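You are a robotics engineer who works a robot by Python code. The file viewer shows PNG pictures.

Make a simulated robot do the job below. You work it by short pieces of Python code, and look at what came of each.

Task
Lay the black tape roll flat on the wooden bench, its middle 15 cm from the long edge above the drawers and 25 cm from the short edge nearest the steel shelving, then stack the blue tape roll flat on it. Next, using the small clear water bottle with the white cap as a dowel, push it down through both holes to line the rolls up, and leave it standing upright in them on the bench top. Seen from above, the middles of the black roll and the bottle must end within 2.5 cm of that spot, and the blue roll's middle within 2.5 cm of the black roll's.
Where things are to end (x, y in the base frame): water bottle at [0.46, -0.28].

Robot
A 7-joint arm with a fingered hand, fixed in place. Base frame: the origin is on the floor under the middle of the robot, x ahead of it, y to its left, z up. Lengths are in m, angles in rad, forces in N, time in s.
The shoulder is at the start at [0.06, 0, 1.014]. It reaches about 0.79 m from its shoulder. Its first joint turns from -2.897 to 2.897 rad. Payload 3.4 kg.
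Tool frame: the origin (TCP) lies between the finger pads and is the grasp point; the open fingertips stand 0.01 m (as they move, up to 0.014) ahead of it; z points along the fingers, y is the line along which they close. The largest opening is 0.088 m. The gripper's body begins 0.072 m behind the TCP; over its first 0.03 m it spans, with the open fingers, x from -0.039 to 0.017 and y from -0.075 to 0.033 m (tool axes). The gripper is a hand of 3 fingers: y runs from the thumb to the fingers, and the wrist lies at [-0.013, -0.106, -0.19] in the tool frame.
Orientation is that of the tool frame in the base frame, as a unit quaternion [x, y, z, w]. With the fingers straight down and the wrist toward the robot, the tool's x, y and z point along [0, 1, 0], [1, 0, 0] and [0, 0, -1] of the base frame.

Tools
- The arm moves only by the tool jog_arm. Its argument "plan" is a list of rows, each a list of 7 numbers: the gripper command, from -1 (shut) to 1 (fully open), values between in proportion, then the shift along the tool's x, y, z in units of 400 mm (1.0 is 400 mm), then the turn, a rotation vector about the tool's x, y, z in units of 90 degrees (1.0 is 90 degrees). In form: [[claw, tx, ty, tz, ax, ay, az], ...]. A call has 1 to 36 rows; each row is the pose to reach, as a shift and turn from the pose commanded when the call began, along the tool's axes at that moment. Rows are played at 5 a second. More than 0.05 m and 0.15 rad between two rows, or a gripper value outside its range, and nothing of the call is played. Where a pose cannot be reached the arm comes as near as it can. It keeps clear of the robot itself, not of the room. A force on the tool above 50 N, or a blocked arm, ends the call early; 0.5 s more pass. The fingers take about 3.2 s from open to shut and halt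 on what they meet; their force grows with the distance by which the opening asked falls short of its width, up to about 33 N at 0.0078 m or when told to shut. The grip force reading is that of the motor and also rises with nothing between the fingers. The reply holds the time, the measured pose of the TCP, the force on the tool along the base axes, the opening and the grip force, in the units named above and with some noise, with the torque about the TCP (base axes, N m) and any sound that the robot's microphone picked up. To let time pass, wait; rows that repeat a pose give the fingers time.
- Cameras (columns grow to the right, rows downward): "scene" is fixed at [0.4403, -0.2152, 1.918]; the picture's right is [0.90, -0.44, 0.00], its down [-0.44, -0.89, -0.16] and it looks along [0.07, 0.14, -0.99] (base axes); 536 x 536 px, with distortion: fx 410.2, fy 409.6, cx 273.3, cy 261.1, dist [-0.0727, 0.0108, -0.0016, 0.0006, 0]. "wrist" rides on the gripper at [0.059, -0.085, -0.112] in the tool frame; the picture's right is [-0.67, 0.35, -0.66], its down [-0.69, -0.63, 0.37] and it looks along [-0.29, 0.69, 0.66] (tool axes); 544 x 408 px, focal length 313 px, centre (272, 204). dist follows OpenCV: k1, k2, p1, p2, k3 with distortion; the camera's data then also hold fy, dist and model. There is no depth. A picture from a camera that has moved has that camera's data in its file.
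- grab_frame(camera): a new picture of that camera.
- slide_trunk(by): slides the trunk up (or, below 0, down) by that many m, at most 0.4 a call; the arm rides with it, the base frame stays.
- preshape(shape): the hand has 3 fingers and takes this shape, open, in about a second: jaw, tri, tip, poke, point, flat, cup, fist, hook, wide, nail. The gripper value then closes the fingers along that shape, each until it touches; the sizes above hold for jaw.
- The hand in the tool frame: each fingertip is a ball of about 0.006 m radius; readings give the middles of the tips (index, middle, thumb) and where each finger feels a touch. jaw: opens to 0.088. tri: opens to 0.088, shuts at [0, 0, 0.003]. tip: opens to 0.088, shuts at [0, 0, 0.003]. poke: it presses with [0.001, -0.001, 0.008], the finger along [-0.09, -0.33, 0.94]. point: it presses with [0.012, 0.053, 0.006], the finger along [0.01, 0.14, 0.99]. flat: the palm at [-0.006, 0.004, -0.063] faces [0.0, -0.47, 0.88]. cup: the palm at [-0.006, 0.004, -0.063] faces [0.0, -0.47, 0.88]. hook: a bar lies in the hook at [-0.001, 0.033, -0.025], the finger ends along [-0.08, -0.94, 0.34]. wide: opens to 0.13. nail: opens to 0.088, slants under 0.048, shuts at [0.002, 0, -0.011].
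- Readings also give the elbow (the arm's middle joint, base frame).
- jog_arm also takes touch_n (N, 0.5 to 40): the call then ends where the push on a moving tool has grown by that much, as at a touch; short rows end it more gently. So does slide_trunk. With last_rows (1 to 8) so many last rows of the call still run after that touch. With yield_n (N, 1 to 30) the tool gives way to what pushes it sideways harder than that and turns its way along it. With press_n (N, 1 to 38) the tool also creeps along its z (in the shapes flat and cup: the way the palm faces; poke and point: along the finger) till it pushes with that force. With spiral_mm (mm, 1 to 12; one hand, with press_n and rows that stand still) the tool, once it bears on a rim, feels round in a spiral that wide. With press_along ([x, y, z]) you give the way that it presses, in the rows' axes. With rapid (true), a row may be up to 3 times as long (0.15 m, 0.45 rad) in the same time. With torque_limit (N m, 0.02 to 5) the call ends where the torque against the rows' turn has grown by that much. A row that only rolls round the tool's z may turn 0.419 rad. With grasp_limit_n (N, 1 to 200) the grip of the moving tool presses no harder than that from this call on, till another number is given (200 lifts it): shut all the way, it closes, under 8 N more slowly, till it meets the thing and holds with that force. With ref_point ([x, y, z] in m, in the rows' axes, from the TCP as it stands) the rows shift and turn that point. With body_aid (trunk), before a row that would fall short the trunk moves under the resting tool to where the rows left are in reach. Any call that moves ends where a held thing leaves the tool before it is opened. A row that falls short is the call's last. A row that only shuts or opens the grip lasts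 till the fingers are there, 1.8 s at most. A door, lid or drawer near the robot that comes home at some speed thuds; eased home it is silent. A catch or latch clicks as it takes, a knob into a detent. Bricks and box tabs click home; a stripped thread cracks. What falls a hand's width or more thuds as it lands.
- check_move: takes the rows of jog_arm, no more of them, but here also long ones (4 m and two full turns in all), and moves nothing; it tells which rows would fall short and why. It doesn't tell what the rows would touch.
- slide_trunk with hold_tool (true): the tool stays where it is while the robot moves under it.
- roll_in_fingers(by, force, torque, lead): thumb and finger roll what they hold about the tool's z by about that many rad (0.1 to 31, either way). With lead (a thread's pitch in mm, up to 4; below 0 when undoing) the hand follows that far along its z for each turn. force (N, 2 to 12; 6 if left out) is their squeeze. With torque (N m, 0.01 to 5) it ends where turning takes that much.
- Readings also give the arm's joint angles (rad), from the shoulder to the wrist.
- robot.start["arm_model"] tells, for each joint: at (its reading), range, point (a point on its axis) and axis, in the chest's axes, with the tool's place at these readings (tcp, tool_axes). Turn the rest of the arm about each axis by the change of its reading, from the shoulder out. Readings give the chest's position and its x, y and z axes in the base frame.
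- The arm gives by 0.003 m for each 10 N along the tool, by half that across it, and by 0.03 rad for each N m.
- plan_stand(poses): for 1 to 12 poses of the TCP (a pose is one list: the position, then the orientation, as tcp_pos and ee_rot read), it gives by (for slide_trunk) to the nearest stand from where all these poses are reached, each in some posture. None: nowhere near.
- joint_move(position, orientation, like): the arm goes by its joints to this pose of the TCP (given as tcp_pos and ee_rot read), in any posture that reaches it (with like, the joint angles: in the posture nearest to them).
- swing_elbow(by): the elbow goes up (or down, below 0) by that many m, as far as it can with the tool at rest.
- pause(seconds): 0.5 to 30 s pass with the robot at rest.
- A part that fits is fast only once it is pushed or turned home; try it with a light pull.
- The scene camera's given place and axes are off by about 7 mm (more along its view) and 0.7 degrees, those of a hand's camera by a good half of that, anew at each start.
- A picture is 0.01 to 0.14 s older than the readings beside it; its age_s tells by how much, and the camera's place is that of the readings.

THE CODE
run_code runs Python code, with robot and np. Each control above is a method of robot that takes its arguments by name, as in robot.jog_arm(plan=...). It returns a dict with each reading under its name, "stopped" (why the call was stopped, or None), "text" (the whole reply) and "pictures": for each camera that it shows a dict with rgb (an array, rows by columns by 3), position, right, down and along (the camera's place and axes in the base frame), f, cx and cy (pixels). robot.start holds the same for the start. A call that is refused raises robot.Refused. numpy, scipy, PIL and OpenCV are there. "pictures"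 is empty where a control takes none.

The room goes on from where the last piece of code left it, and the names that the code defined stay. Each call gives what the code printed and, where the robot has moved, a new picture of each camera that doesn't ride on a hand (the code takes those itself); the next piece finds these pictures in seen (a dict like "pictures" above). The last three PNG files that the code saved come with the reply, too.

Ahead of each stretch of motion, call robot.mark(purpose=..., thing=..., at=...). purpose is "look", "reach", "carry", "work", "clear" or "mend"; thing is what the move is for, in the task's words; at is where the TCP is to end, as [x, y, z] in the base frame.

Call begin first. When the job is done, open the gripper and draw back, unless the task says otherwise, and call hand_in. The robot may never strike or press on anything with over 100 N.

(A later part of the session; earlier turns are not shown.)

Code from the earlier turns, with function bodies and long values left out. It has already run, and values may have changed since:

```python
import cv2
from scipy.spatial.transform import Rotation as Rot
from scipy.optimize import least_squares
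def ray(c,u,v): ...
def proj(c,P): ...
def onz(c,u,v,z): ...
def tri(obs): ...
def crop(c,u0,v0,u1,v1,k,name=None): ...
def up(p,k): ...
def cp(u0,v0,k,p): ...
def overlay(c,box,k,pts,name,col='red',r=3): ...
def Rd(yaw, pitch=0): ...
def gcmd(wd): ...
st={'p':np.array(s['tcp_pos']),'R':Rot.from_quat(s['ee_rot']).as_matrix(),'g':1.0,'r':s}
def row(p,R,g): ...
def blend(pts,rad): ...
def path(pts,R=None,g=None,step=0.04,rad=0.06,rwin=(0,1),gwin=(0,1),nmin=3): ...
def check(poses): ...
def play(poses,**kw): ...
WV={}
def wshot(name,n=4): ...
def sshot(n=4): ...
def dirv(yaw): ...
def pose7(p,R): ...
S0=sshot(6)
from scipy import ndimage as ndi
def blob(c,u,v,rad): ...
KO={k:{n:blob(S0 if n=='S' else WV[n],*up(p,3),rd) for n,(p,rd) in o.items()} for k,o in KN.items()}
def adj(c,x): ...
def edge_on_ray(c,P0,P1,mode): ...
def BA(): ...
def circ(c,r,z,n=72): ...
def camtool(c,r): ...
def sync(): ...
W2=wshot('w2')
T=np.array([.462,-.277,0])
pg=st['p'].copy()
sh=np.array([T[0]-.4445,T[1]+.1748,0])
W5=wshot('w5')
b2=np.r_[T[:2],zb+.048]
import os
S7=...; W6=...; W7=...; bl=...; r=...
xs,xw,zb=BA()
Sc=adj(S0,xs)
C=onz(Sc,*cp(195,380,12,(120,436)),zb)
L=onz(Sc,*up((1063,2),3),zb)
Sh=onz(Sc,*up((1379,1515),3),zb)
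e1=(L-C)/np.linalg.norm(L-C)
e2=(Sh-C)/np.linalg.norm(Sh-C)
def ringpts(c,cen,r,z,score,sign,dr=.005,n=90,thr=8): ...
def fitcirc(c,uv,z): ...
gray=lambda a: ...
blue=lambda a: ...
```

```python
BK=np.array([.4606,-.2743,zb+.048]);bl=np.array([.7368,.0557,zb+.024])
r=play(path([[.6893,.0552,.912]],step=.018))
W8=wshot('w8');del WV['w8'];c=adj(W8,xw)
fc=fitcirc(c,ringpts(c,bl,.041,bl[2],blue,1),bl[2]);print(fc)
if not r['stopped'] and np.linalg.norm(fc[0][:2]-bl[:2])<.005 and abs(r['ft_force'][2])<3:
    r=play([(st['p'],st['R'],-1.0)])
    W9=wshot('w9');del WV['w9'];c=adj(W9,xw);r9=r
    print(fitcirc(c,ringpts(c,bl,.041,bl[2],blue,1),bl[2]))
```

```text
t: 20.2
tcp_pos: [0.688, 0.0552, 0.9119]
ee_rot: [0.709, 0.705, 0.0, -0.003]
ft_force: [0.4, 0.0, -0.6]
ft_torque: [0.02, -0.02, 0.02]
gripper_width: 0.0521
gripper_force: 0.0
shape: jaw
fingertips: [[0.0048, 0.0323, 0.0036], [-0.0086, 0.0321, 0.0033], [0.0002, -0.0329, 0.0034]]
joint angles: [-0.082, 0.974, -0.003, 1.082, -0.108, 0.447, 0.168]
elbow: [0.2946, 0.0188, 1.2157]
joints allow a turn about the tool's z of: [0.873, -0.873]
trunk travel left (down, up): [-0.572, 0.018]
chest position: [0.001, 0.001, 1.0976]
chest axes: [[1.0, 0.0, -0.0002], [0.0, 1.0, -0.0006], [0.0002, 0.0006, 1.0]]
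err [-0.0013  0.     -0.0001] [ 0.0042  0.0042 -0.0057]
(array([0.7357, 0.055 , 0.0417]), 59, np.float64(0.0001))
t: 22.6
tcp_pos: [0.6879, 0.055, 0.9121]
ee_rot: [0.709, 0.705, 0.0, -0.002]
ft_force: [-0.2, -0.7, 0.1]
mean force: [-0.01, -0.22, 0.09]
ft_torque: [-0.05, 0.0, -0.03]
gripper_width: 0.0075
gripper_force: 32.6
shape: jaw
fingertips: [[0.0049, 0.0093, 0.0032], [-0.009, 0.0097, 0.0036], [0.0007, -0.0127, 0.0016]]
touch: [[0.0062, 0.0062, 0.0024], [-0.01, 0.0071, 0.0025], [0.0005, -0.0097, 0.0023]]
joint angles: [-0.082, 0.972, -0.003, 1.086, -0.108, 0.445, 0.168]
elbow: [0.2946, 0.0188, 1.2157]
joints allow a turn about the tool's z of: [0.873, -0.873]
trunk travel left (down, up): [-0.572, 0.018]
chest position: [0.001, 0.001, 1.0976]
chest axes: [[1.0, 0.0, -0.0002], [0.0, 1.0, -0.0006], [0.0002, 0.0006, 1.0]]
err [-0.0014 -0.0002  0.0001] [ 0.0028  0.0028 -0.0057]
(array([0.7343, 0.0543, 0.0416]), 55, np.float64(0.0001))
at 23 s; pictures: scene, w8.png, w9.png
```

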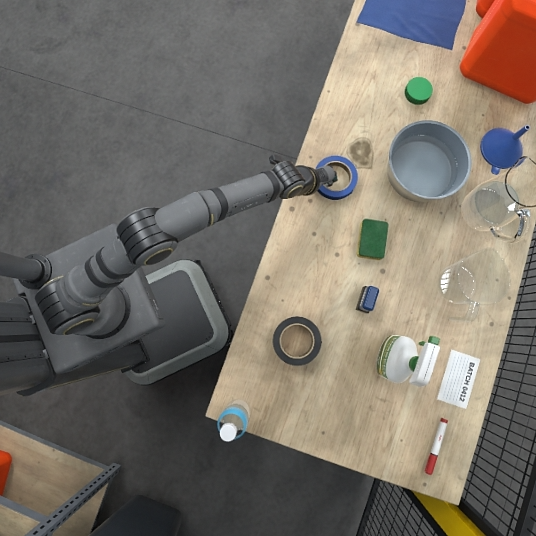

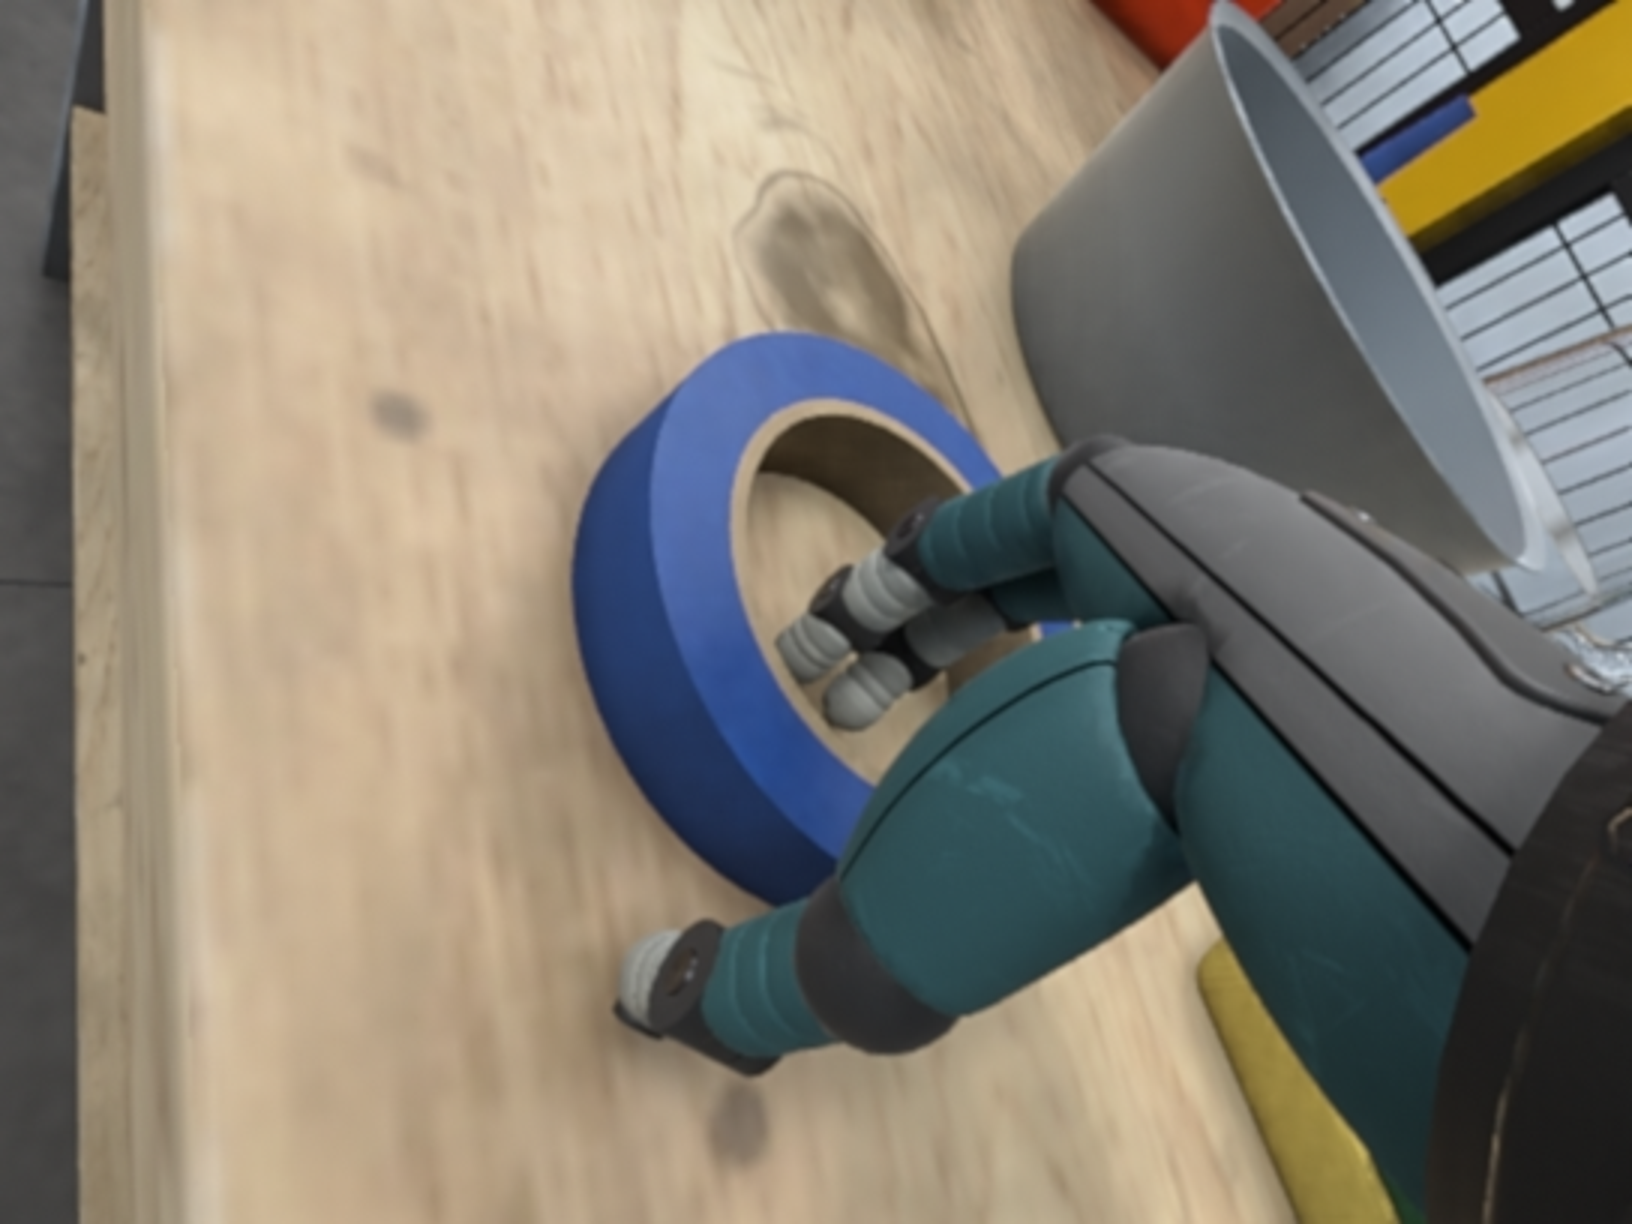

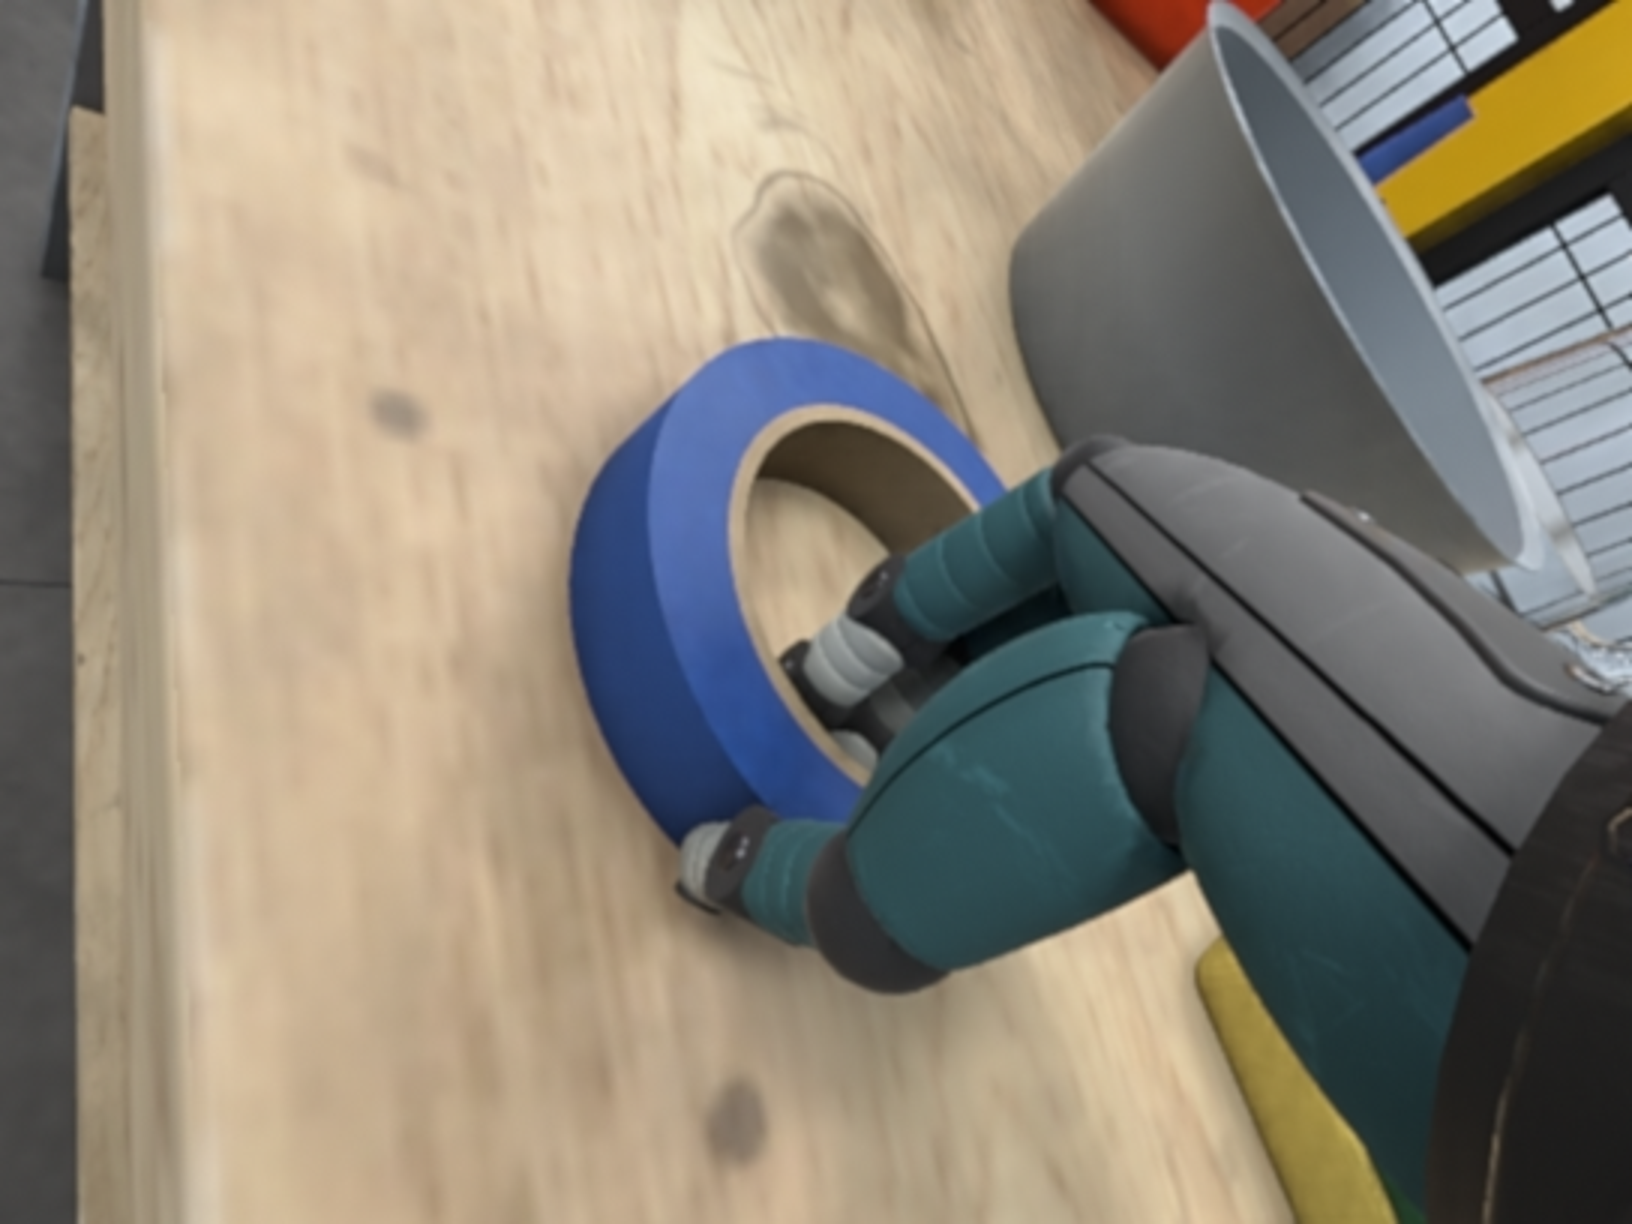

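```python
off=Rot.from_euler('z',-35,degrees=True).apply([.0464,-.0007,0])
PB=np.r_[BK[:2],0]-off
pp=path([st['p']+[-.005,-.005,.095],PB+[0,0,1.012],PB+[0,0,.975]],Rd(-35),step=.04,rad=.06)
c=check(pp)
if 'every row is in reach' in c['text']:
    robot.mark(purpose='carry',thing='blue tape roll',at=[PB[0],PB[1],.96])
    r=play(pp)
    W10=wshot('w10');del WV['w10'];c=adj(W10,xw);S10=sshot()
    zt=r['tcp_pos'][2]-.912+bl[2]
    print(fitcirc(c,ringpts(c,BK,.041,zt,blue,1),zt))
    cs=adj(S10,xs);print(fitcirc(cs,ringpts(cs,BK,.041,zt,blue,1),zt))
    overlay(c,(100,80,460,408),4,np.r_[circ(BK,.057,zb),circ(BK,.057,BK[2]),circ(BK,.0562,zt),circ(BK,.0413,zt)],'b.png')
    overlay(cs,(255,300,340,385),12,np.r_[circ(BK,.0562,zt),circ(BK,.0413,zt)],'a.png')
```

```text
every row is in reach
fingertips at the last pose, as now bent (base frame): [[0.433, -0.248, 0.972], [0.426, -0.26, 0.972], [0.413, -0.239, 0.974]]
t: 27.2
tcp_pos: [0.4225, -0.2487, 0.9741]
ee_rot: [0.888, 0.46, -0.002, 0.001]
ft_force: [0.5, 0.0, -0.8]
ft_torque: [0.01, 0.07, -0.02]
gripper_width: 0.0067
gripper_force: 33.1
shape: jaw
fingertips: [[0.0048, 0.0093, 0.0037], [-0.0088, 0.008, 0.0022], [0.0078, -0.0132, 0.0025]]
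touch: [[0.0054, 0.0058, 0.0029], [-0.0085, 0.0033, 0.0022], [0.006, -0.0106, 0.0023]]
joint angles: [0.445, 0.188, -0.195, 2.121, 0.206, 0.195, -0.201]
elbow: [0.1302, -0.0401, 1.3484]
joints allow a turn about the tool's z of: [0.0, 0.0]
trunk travel left (down, up): [-0.572, 0.018]
chest position: [-0.0007, -0.0004, 1.0978]
chest axes: [[1.0, 0.0, 0.0004], [0.0, 1.0, -0.0002], [-0.0004, 0.0002, 1.0]]
err [-0.0005 -0.0016 -0.0009] [-0.0036  0.0026 -0.004 ]
(array([ 0.4562, -0.2792,  0.0404]), 20, np.float64(0.0001))
(array([ 0.4542, -0.2784,  0.041 ]), 40, np.float64(0.0004))
at 27 s; pictures: scene, w10.png, b.png, a.png
```

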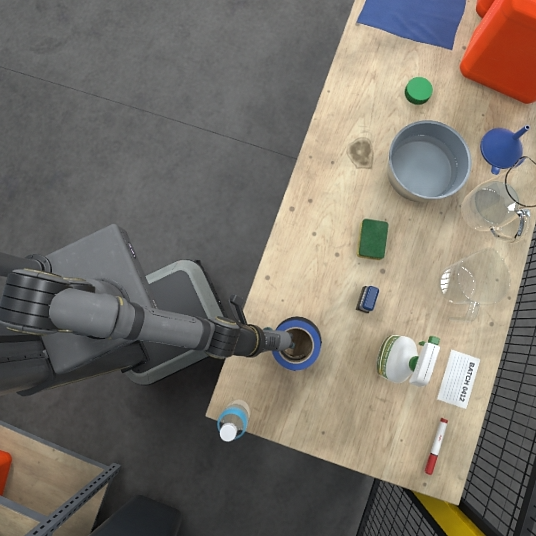

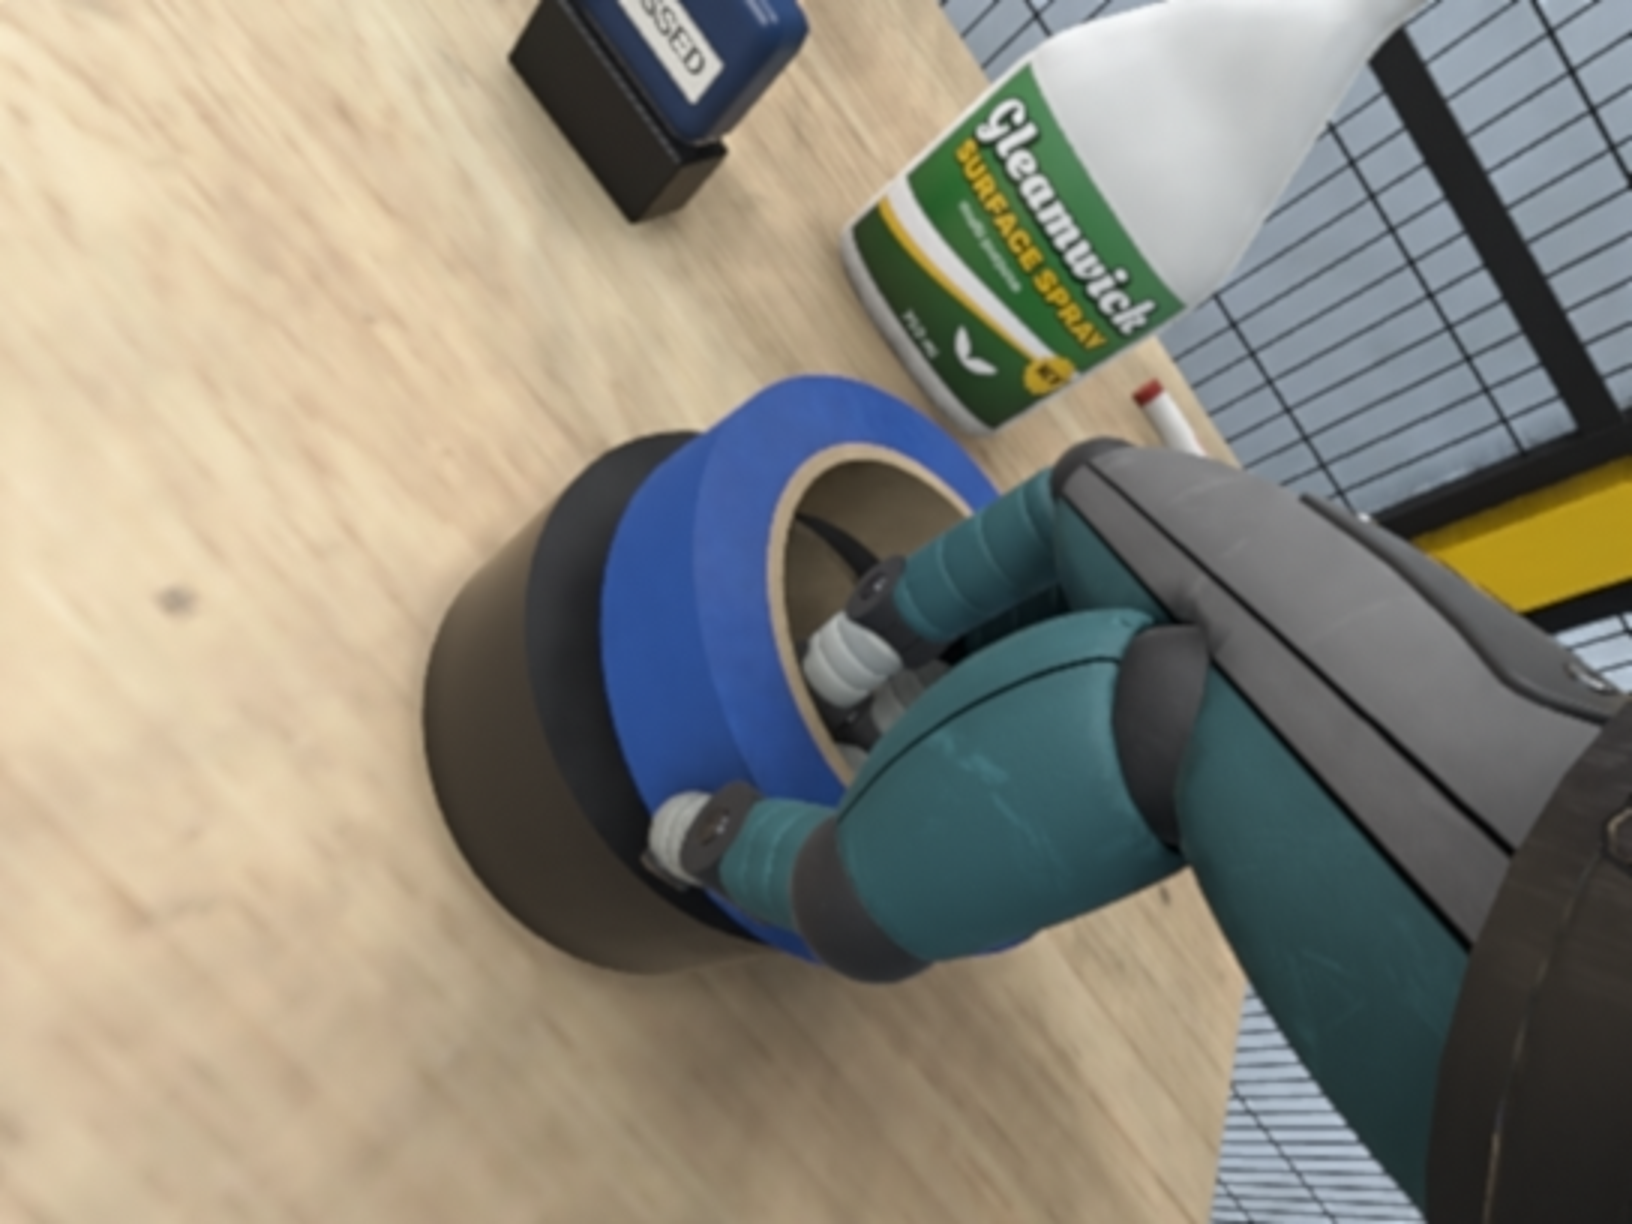

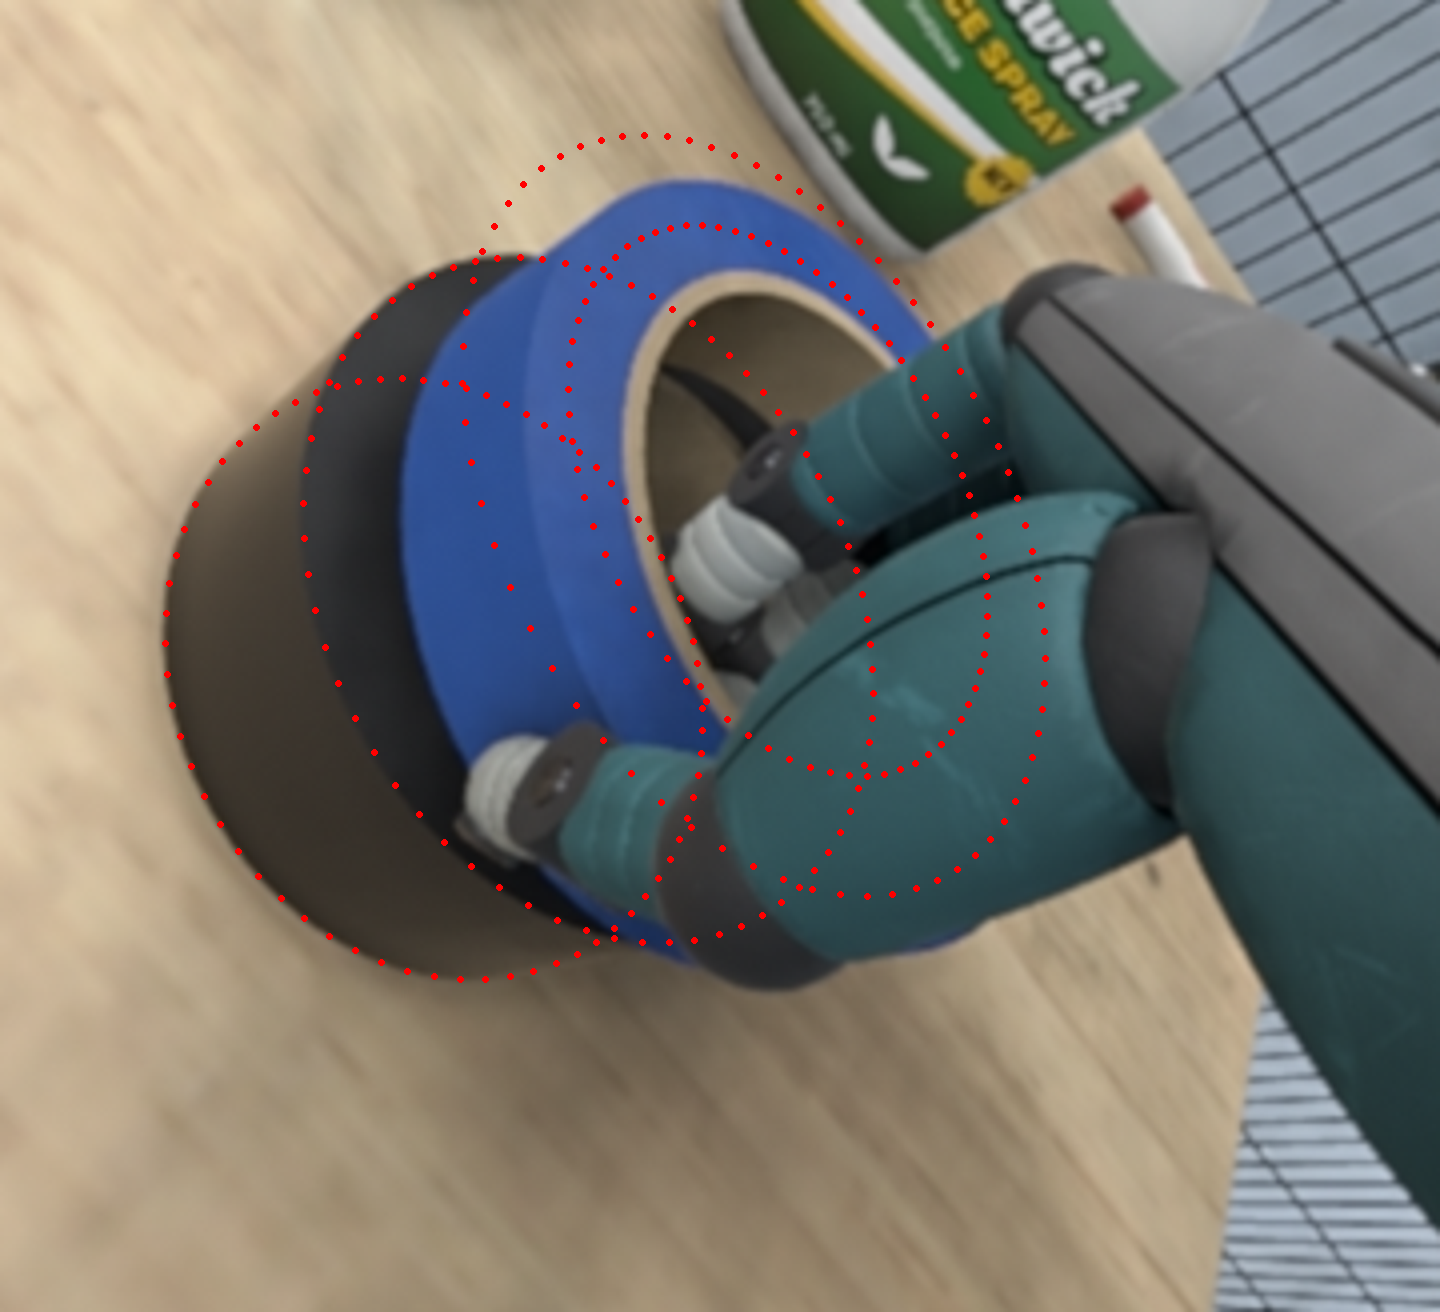

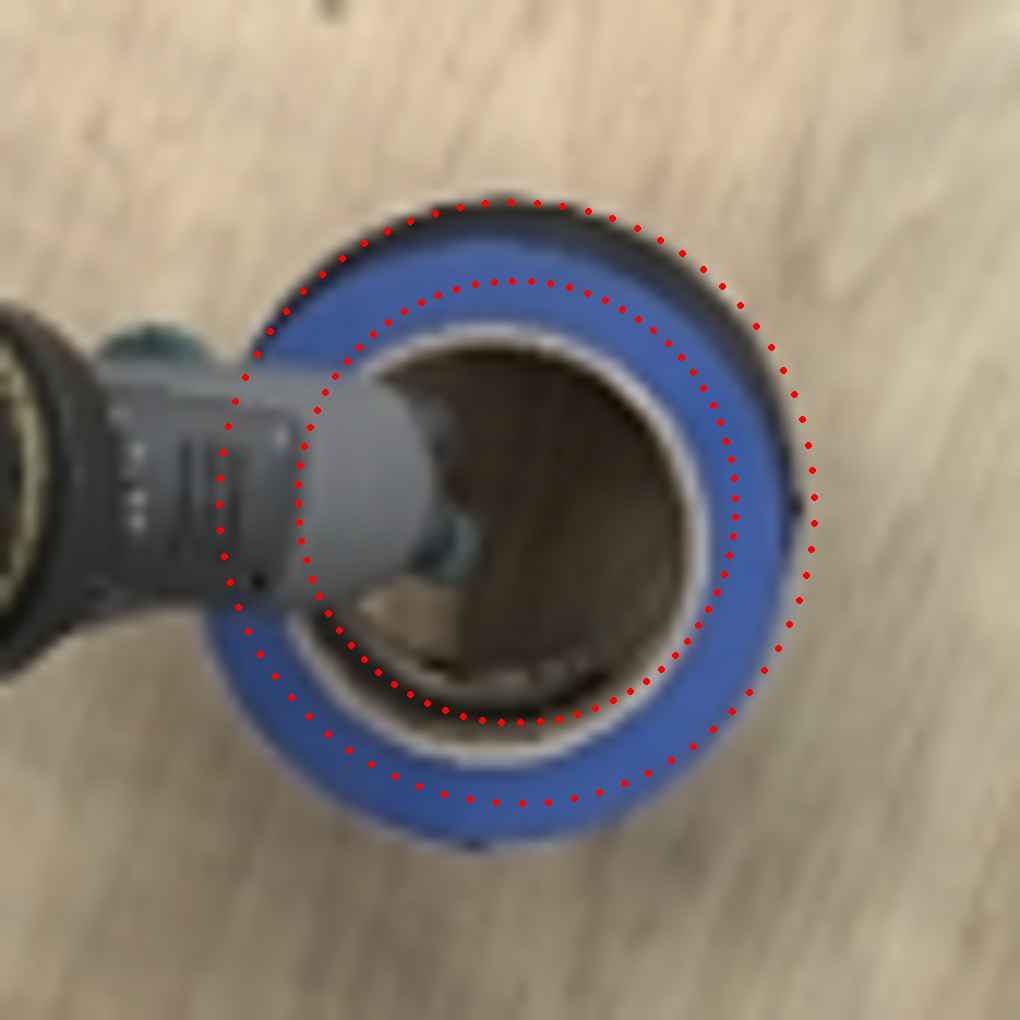

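```python
def fit3d(obs,c0):
    def res(x):
        n=np.array([x[3],x[4],1.]);n/=np.linalg.norm(n);out=[]
        for O,D,rad in obs:
            t=((x[:3]-O)@n)/(D@n);P=O+D*t[:,None];out.append(np.linalg.norm(P-x[:3],axis=1)-rad)
        return np.concatenate(out)*1000
    o=least_squares(res,[*c0,0,0],loss='cauchy',f_scale=.4,x_scale=[.001]*3+[.02]*2);return o.x.round(4),np.median(np.abs(o.fun))
def rays(c,uv,rad): return (c['position'],np.array([ray(c,*p)[1] for p in uv]),rad)
def bluepose(c,cs,g0):
    obs=[]
    for cam in (c,cs):
        obs+=[rays(cam,ringpts(cam,g0,.0413,g0[2],blue,1),.0414),rays(cam,ringpts(cam,g0,.056,g0[2],blue,-1),.0563)]
    return fit3d(obs,g0)
print(bluepose(c,cs,[.453,-.279,zt]))
print('black bottom rim',fitcirc(c,ringpts(c,BK,.057,zb,lambda a:a[...,0],1,thr=25),zb))
print('knot',onz(c,*blob(W10,*up((176,600),3),9),zb))
```

```text
(array([ 0.4525, -0.2789,  0.9838, -0.004 , -0.0439]), np.float64(0.24315543936182654))
black bottom rim (array([ 0.4611, -0.2746,  0.0577]), 50, np.float64(0.0001))
knot [ 0.473029   -0.1711336   0.89551535]
at 27 s; pictures: none, as the robot has not moved
```

```python
p0=st['p'].copy();d=np.array([.0085,.0043,0])
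r=play(path([p0+d+[0,0,-.006],p0+d+[0,0,-.016]],step=.006,rad=.005),touch_n=6)
W11=wshot('w11');del WV['w11'];c=adj(W11,xw);S11=sshot();cs=adj(S11,xs)
zt=zb+.072;print(bluepose(c,cs,[*BK[:2],zt]))
print('black bottom rim',fitcirc(c,ringpts(c,BK,.057,zb,lambda a:a[...,0],1,thr=25),zb))
```

```text
t: 29.1
tcp_pos: [0.4312, -0.242, 0.9608]
ee_rot: [0.887, 0.462, 0.0, 0.003]
ft_force: [-0.2, 0.9, 1.4]
ft_torque: [0.02, -0.14, 0.1]
gripper_width: 0.0056
gripper_force: 32.8
shape: jaw
fingertips: [[0.0049, 0.0029, 0.0026], [-0.0077, 0.0126, 0.003], [-0.0132, -0.0116, -0.0007]]
touch: [[0.0039, 0.0011, 0.0016], [-0.0118, 0.0109, 0.0062], [-0.011, -0.0097, 0.0005]]
joint angles: [0.435, 0.232, -0.178, 2.124, 0.211, 0.141, -0.182]
elbow: [0.1409, -0.0458, 1.3437]
joints allow a turn about the tool's z of: [0.0, 0.0]
trunk travel left (down, up): [-0.572, 0.018]
chest position: [-0.0008, -0.0001, 1.0979]
chest axes: [[1.0, 0.0001, 0.0005], [-0.0001, 1.0, -0.0004], [-0.0005, 0.0004, 1.0]]
err [-0.0003  0.0008  0.0018] [-0.0053 -0.0028  0.0005]
(array([ 0.4572, -0.2763,  0.9667, -0.0531, -0.0153]), np.float64(1.868903982284016))
black bottom rim (array([ 0.4566, -0.2811,  0.0586]), 23, np.float64(0.0001))
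at 29 s; pictures: scene, w11.png
```

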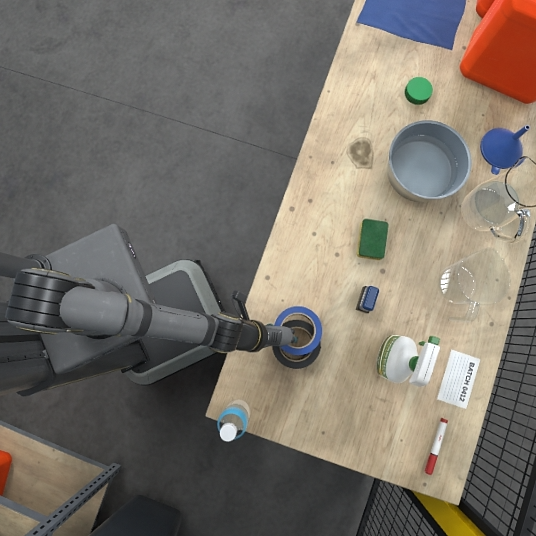

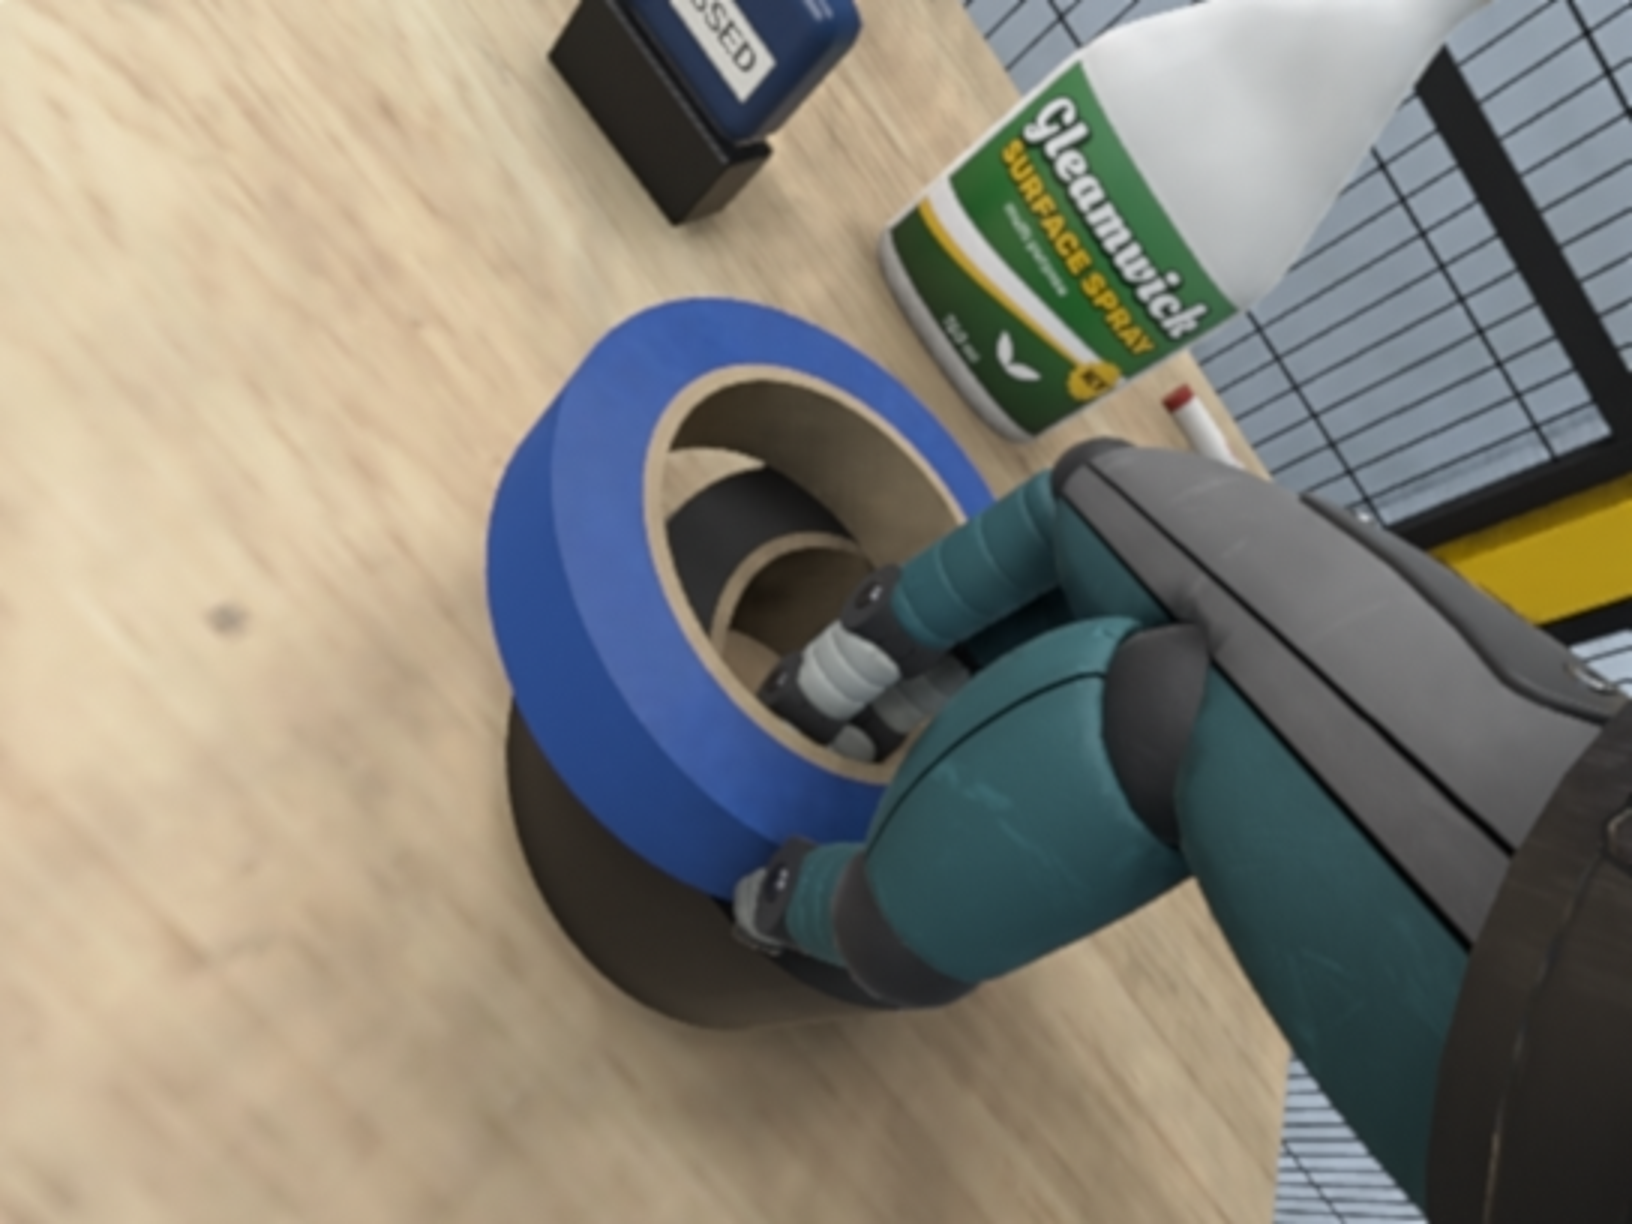

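```python
g0=onz(cs,298,331,zt);print(g0)
for _ in range(2):
    x,e=bluepose(c,cs,g0);g0=x[:3];print(x,e)
k0=np.array([.456,-.281])
for _ in range(2):
    f=fitcirc(c,ringpts(c,k0,.057,zb,lambda a:a[...,0],1,thr=25),zb);print(f);k0=f[0][:2]
print(fitcirc(cs,ringpts(cs,k0,.057,zb+.048,lambda a:a[...,0],1,thr=15),zb+.048))
overlay(c,(100,80,460,408),4,np.r_[circ(k0,.057,zb),circ(k0,.057,BK[2]),circ(k0,.041,BK[2]),circ(g0,.0562,g0[2]),circ(g0,.0413,g0[2])],'b.png')
overlay(cs,(255,295,340,380),12,np.r_[circ(k0,.057,BK[2]),circ(g0,.0562,g0[2])],'a.png')
```

```text
[ 0.47212881 -0.25453711  0.96751535]
[ 0.472  -0.2521  0.9689  0.0471  0.0488] 0.2922429407113125
[ 0.472  -0.2521  0.9689  0.0466  0.049 ] 0.2861520458610246
(array([ 0.4556, -0.2801,  0.0573]), 27, np.float64(0.0))
(array([ 0.4558, -0.2804,  0.0576]), 27, np.float64(0.0))
(array([ 0.4557, -0.28  ,  0.0573]), 77, np.float64(0.0003))
at 29 s; pictures: b.png, a.png
```

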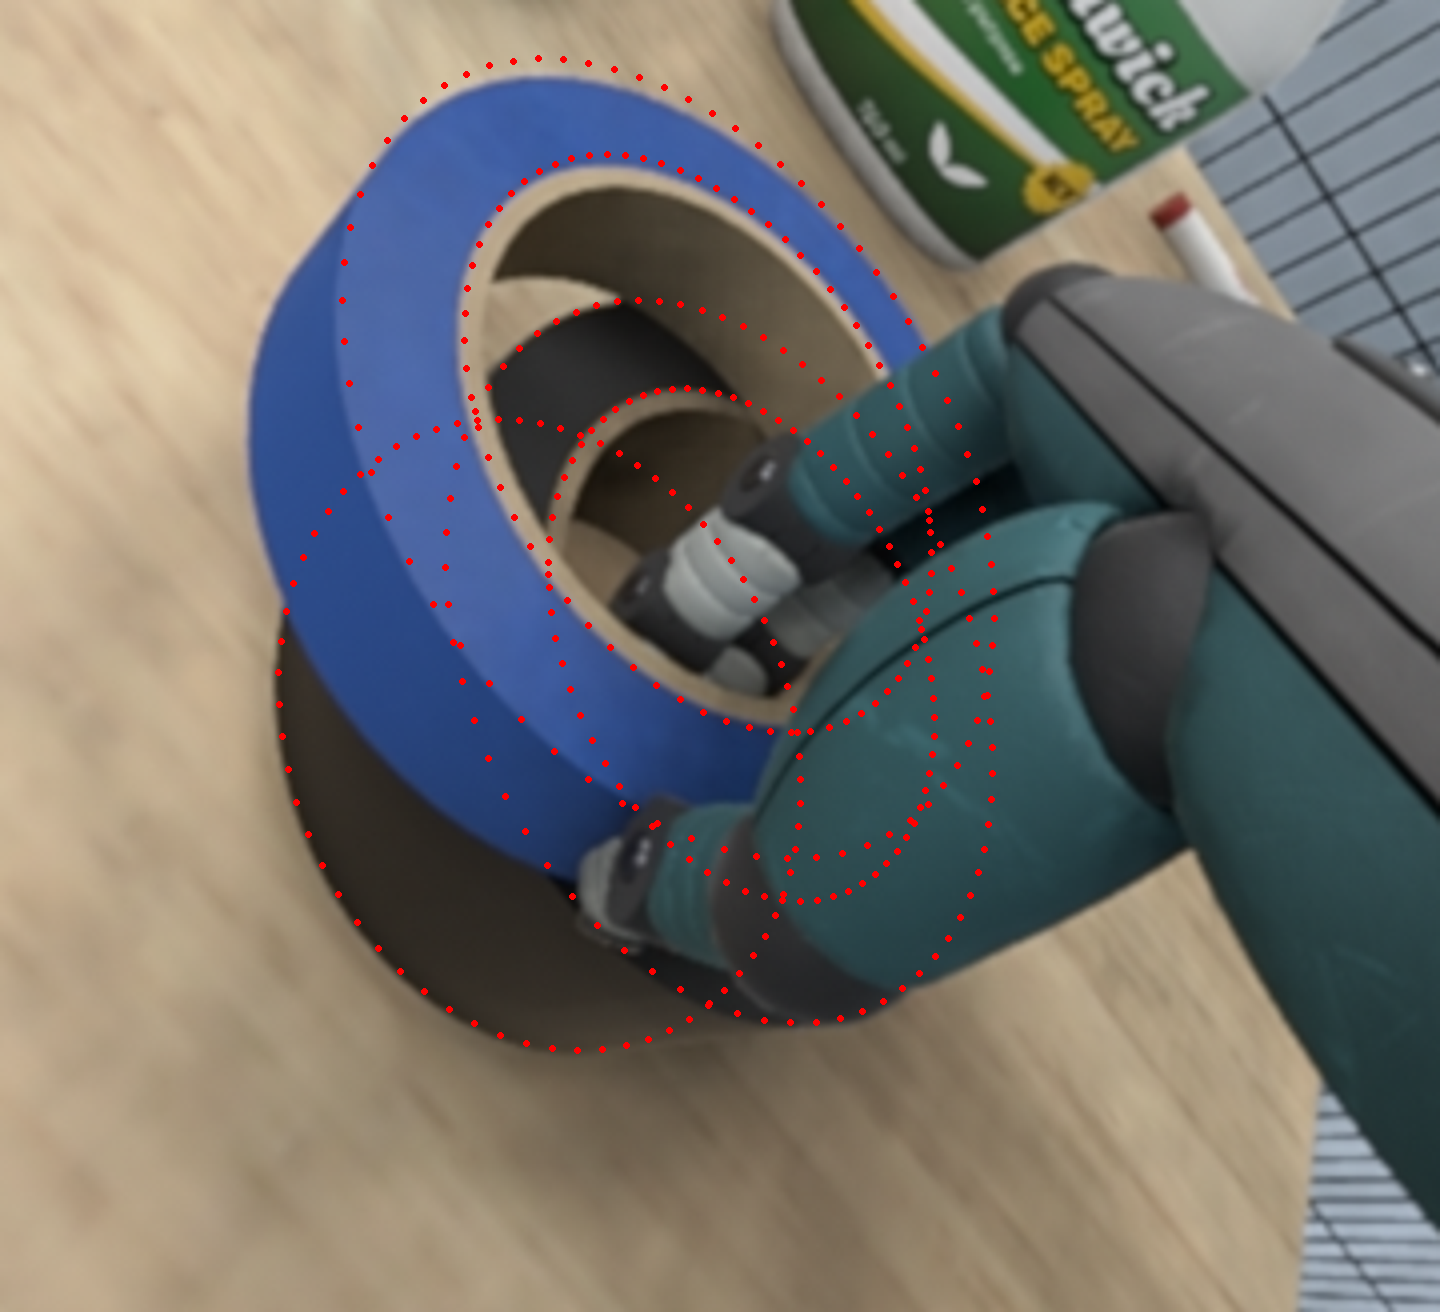

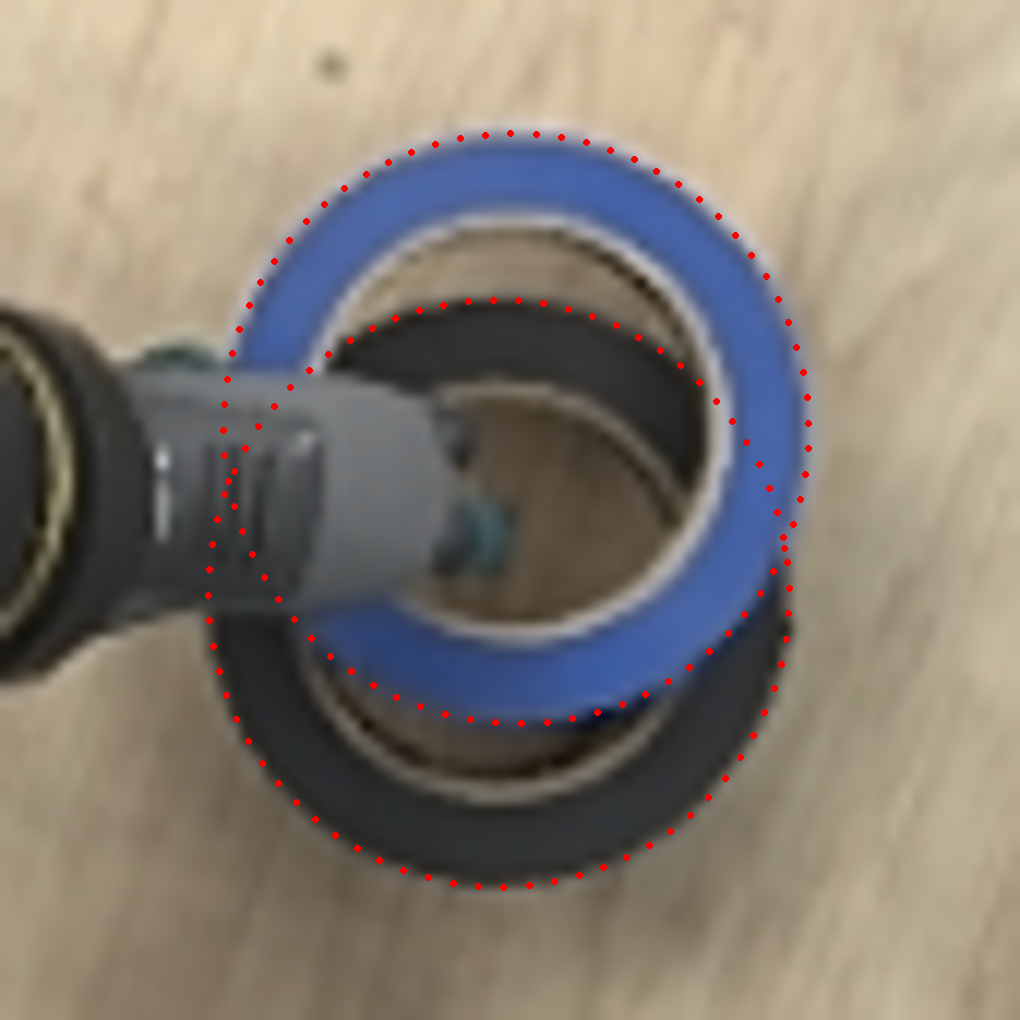

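```python
robot.mark(purpose='mend',thing='blue tape roll',at=[.418,-.255,.96])
r=play([(st['p']+[0,0,.001],st['R'],-1.0),(st['p']+[0,0,.002],st['R'],-1.0),(st['p']+[0,0,.003],st['R'],-1.0)],grasp_limit_n=10)
def measure(zt=None):
    global g0,k0,c,cs
    zt=zt or st['r']['tcp_pos'][2]+.008
    W=wshot('wm');del WV['wm'];os.remove('wm.png');c=adj(W,xw);cs=adj(sshot(),xs)
    a=cs['rgb'].astype(float);m=(blue(a)>40);m[:295]=0;m[385:]=0;m[:,:255]=0;m[:,345:]=0
    yy,xx=np.nonzero(m);(u,v),rr=cv2.minEnclosingCircle(np.c_[xx,yy].astype(np.float32))
    g0=onz(cs,u,v,zt)
    for _ in range(2):
        x,e=bluepose(c,cs,g0);g0=x[:3]
    print('blue',x,e)
    for _ in range(2):
        f=fitcirc(c,ringpts(c,k0,.057,zb,lambda a:a[...,0],1,thr=25),zb);k0=f[0][:2]
    print('black',f,'diff',(k0-g0[:2]).round(4))
    overlay(c,(100,80,460,408),4,np.r_[circ(k0,.057,zb),circ(k0,.057,BK[2]),circ(g0,.0562,g0[2]),circ(g0,.0413,g0[2])],'b.png')
    overlay(cs,(255,295,340,380),12,np.r_[circ(k0,.057,BK[2]),circ(g0,.0562,g0[2])],'a.png')
measure()
```

```text
t: 31.3
tcp_pos: [0.4313, -0.2423, 0.9634]
ee_rot: [0.888, 0.461, -0.002, 0.001]
ft_force: [-0.1, 0.2, 0.0]
ft_torque: [-0.04, 0.03, -0.01]
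gripper_width: 0.0083
gripper_force: 9.2
shape: jaw
fingertips: [[0.0056, 0.0091, 0.0038], [-0.0091, 0.0083, 0.0028], [0.0018, -0.0152, 0.0027]]
touch: [[0.008, 0.0055, 0.0045], [-0.0089, 0.005, 0.0031], [0.0019, -0.0114, 0.0025]]
joint angles: [0.414, 0.229, -0.202, 2.119, 0.194, 0.157, -0.164]
elbow: [0.1406, -0.0403, 1.3464]
joints allow a turn about the tool's z of: [0.0, 0.0]
trunk travel left (down, up): [-0.572, 0.018]
chest position: [-0.0007, -0.0004, 1.0978]
chest axes: [[1.0, 0.0, 0.0004], [0.0, 1.0, -0.0002], [-0.0004, 0.0002, 1.0]]
err [-0.0002  0.0005  0.0014] [-0.0036  0.0026 -0.0022]
blue [ 0.4649 -0.2681  0.9712  0.0086 -0.0251] 0.23821094984602387
black (array([ 0.4561, -0.2814,  0.0577]), 37, np.float64(0.0001)) diff [-0.0088 -0.0133]
at 31 s; pictures: scene, b.png, a.png
```

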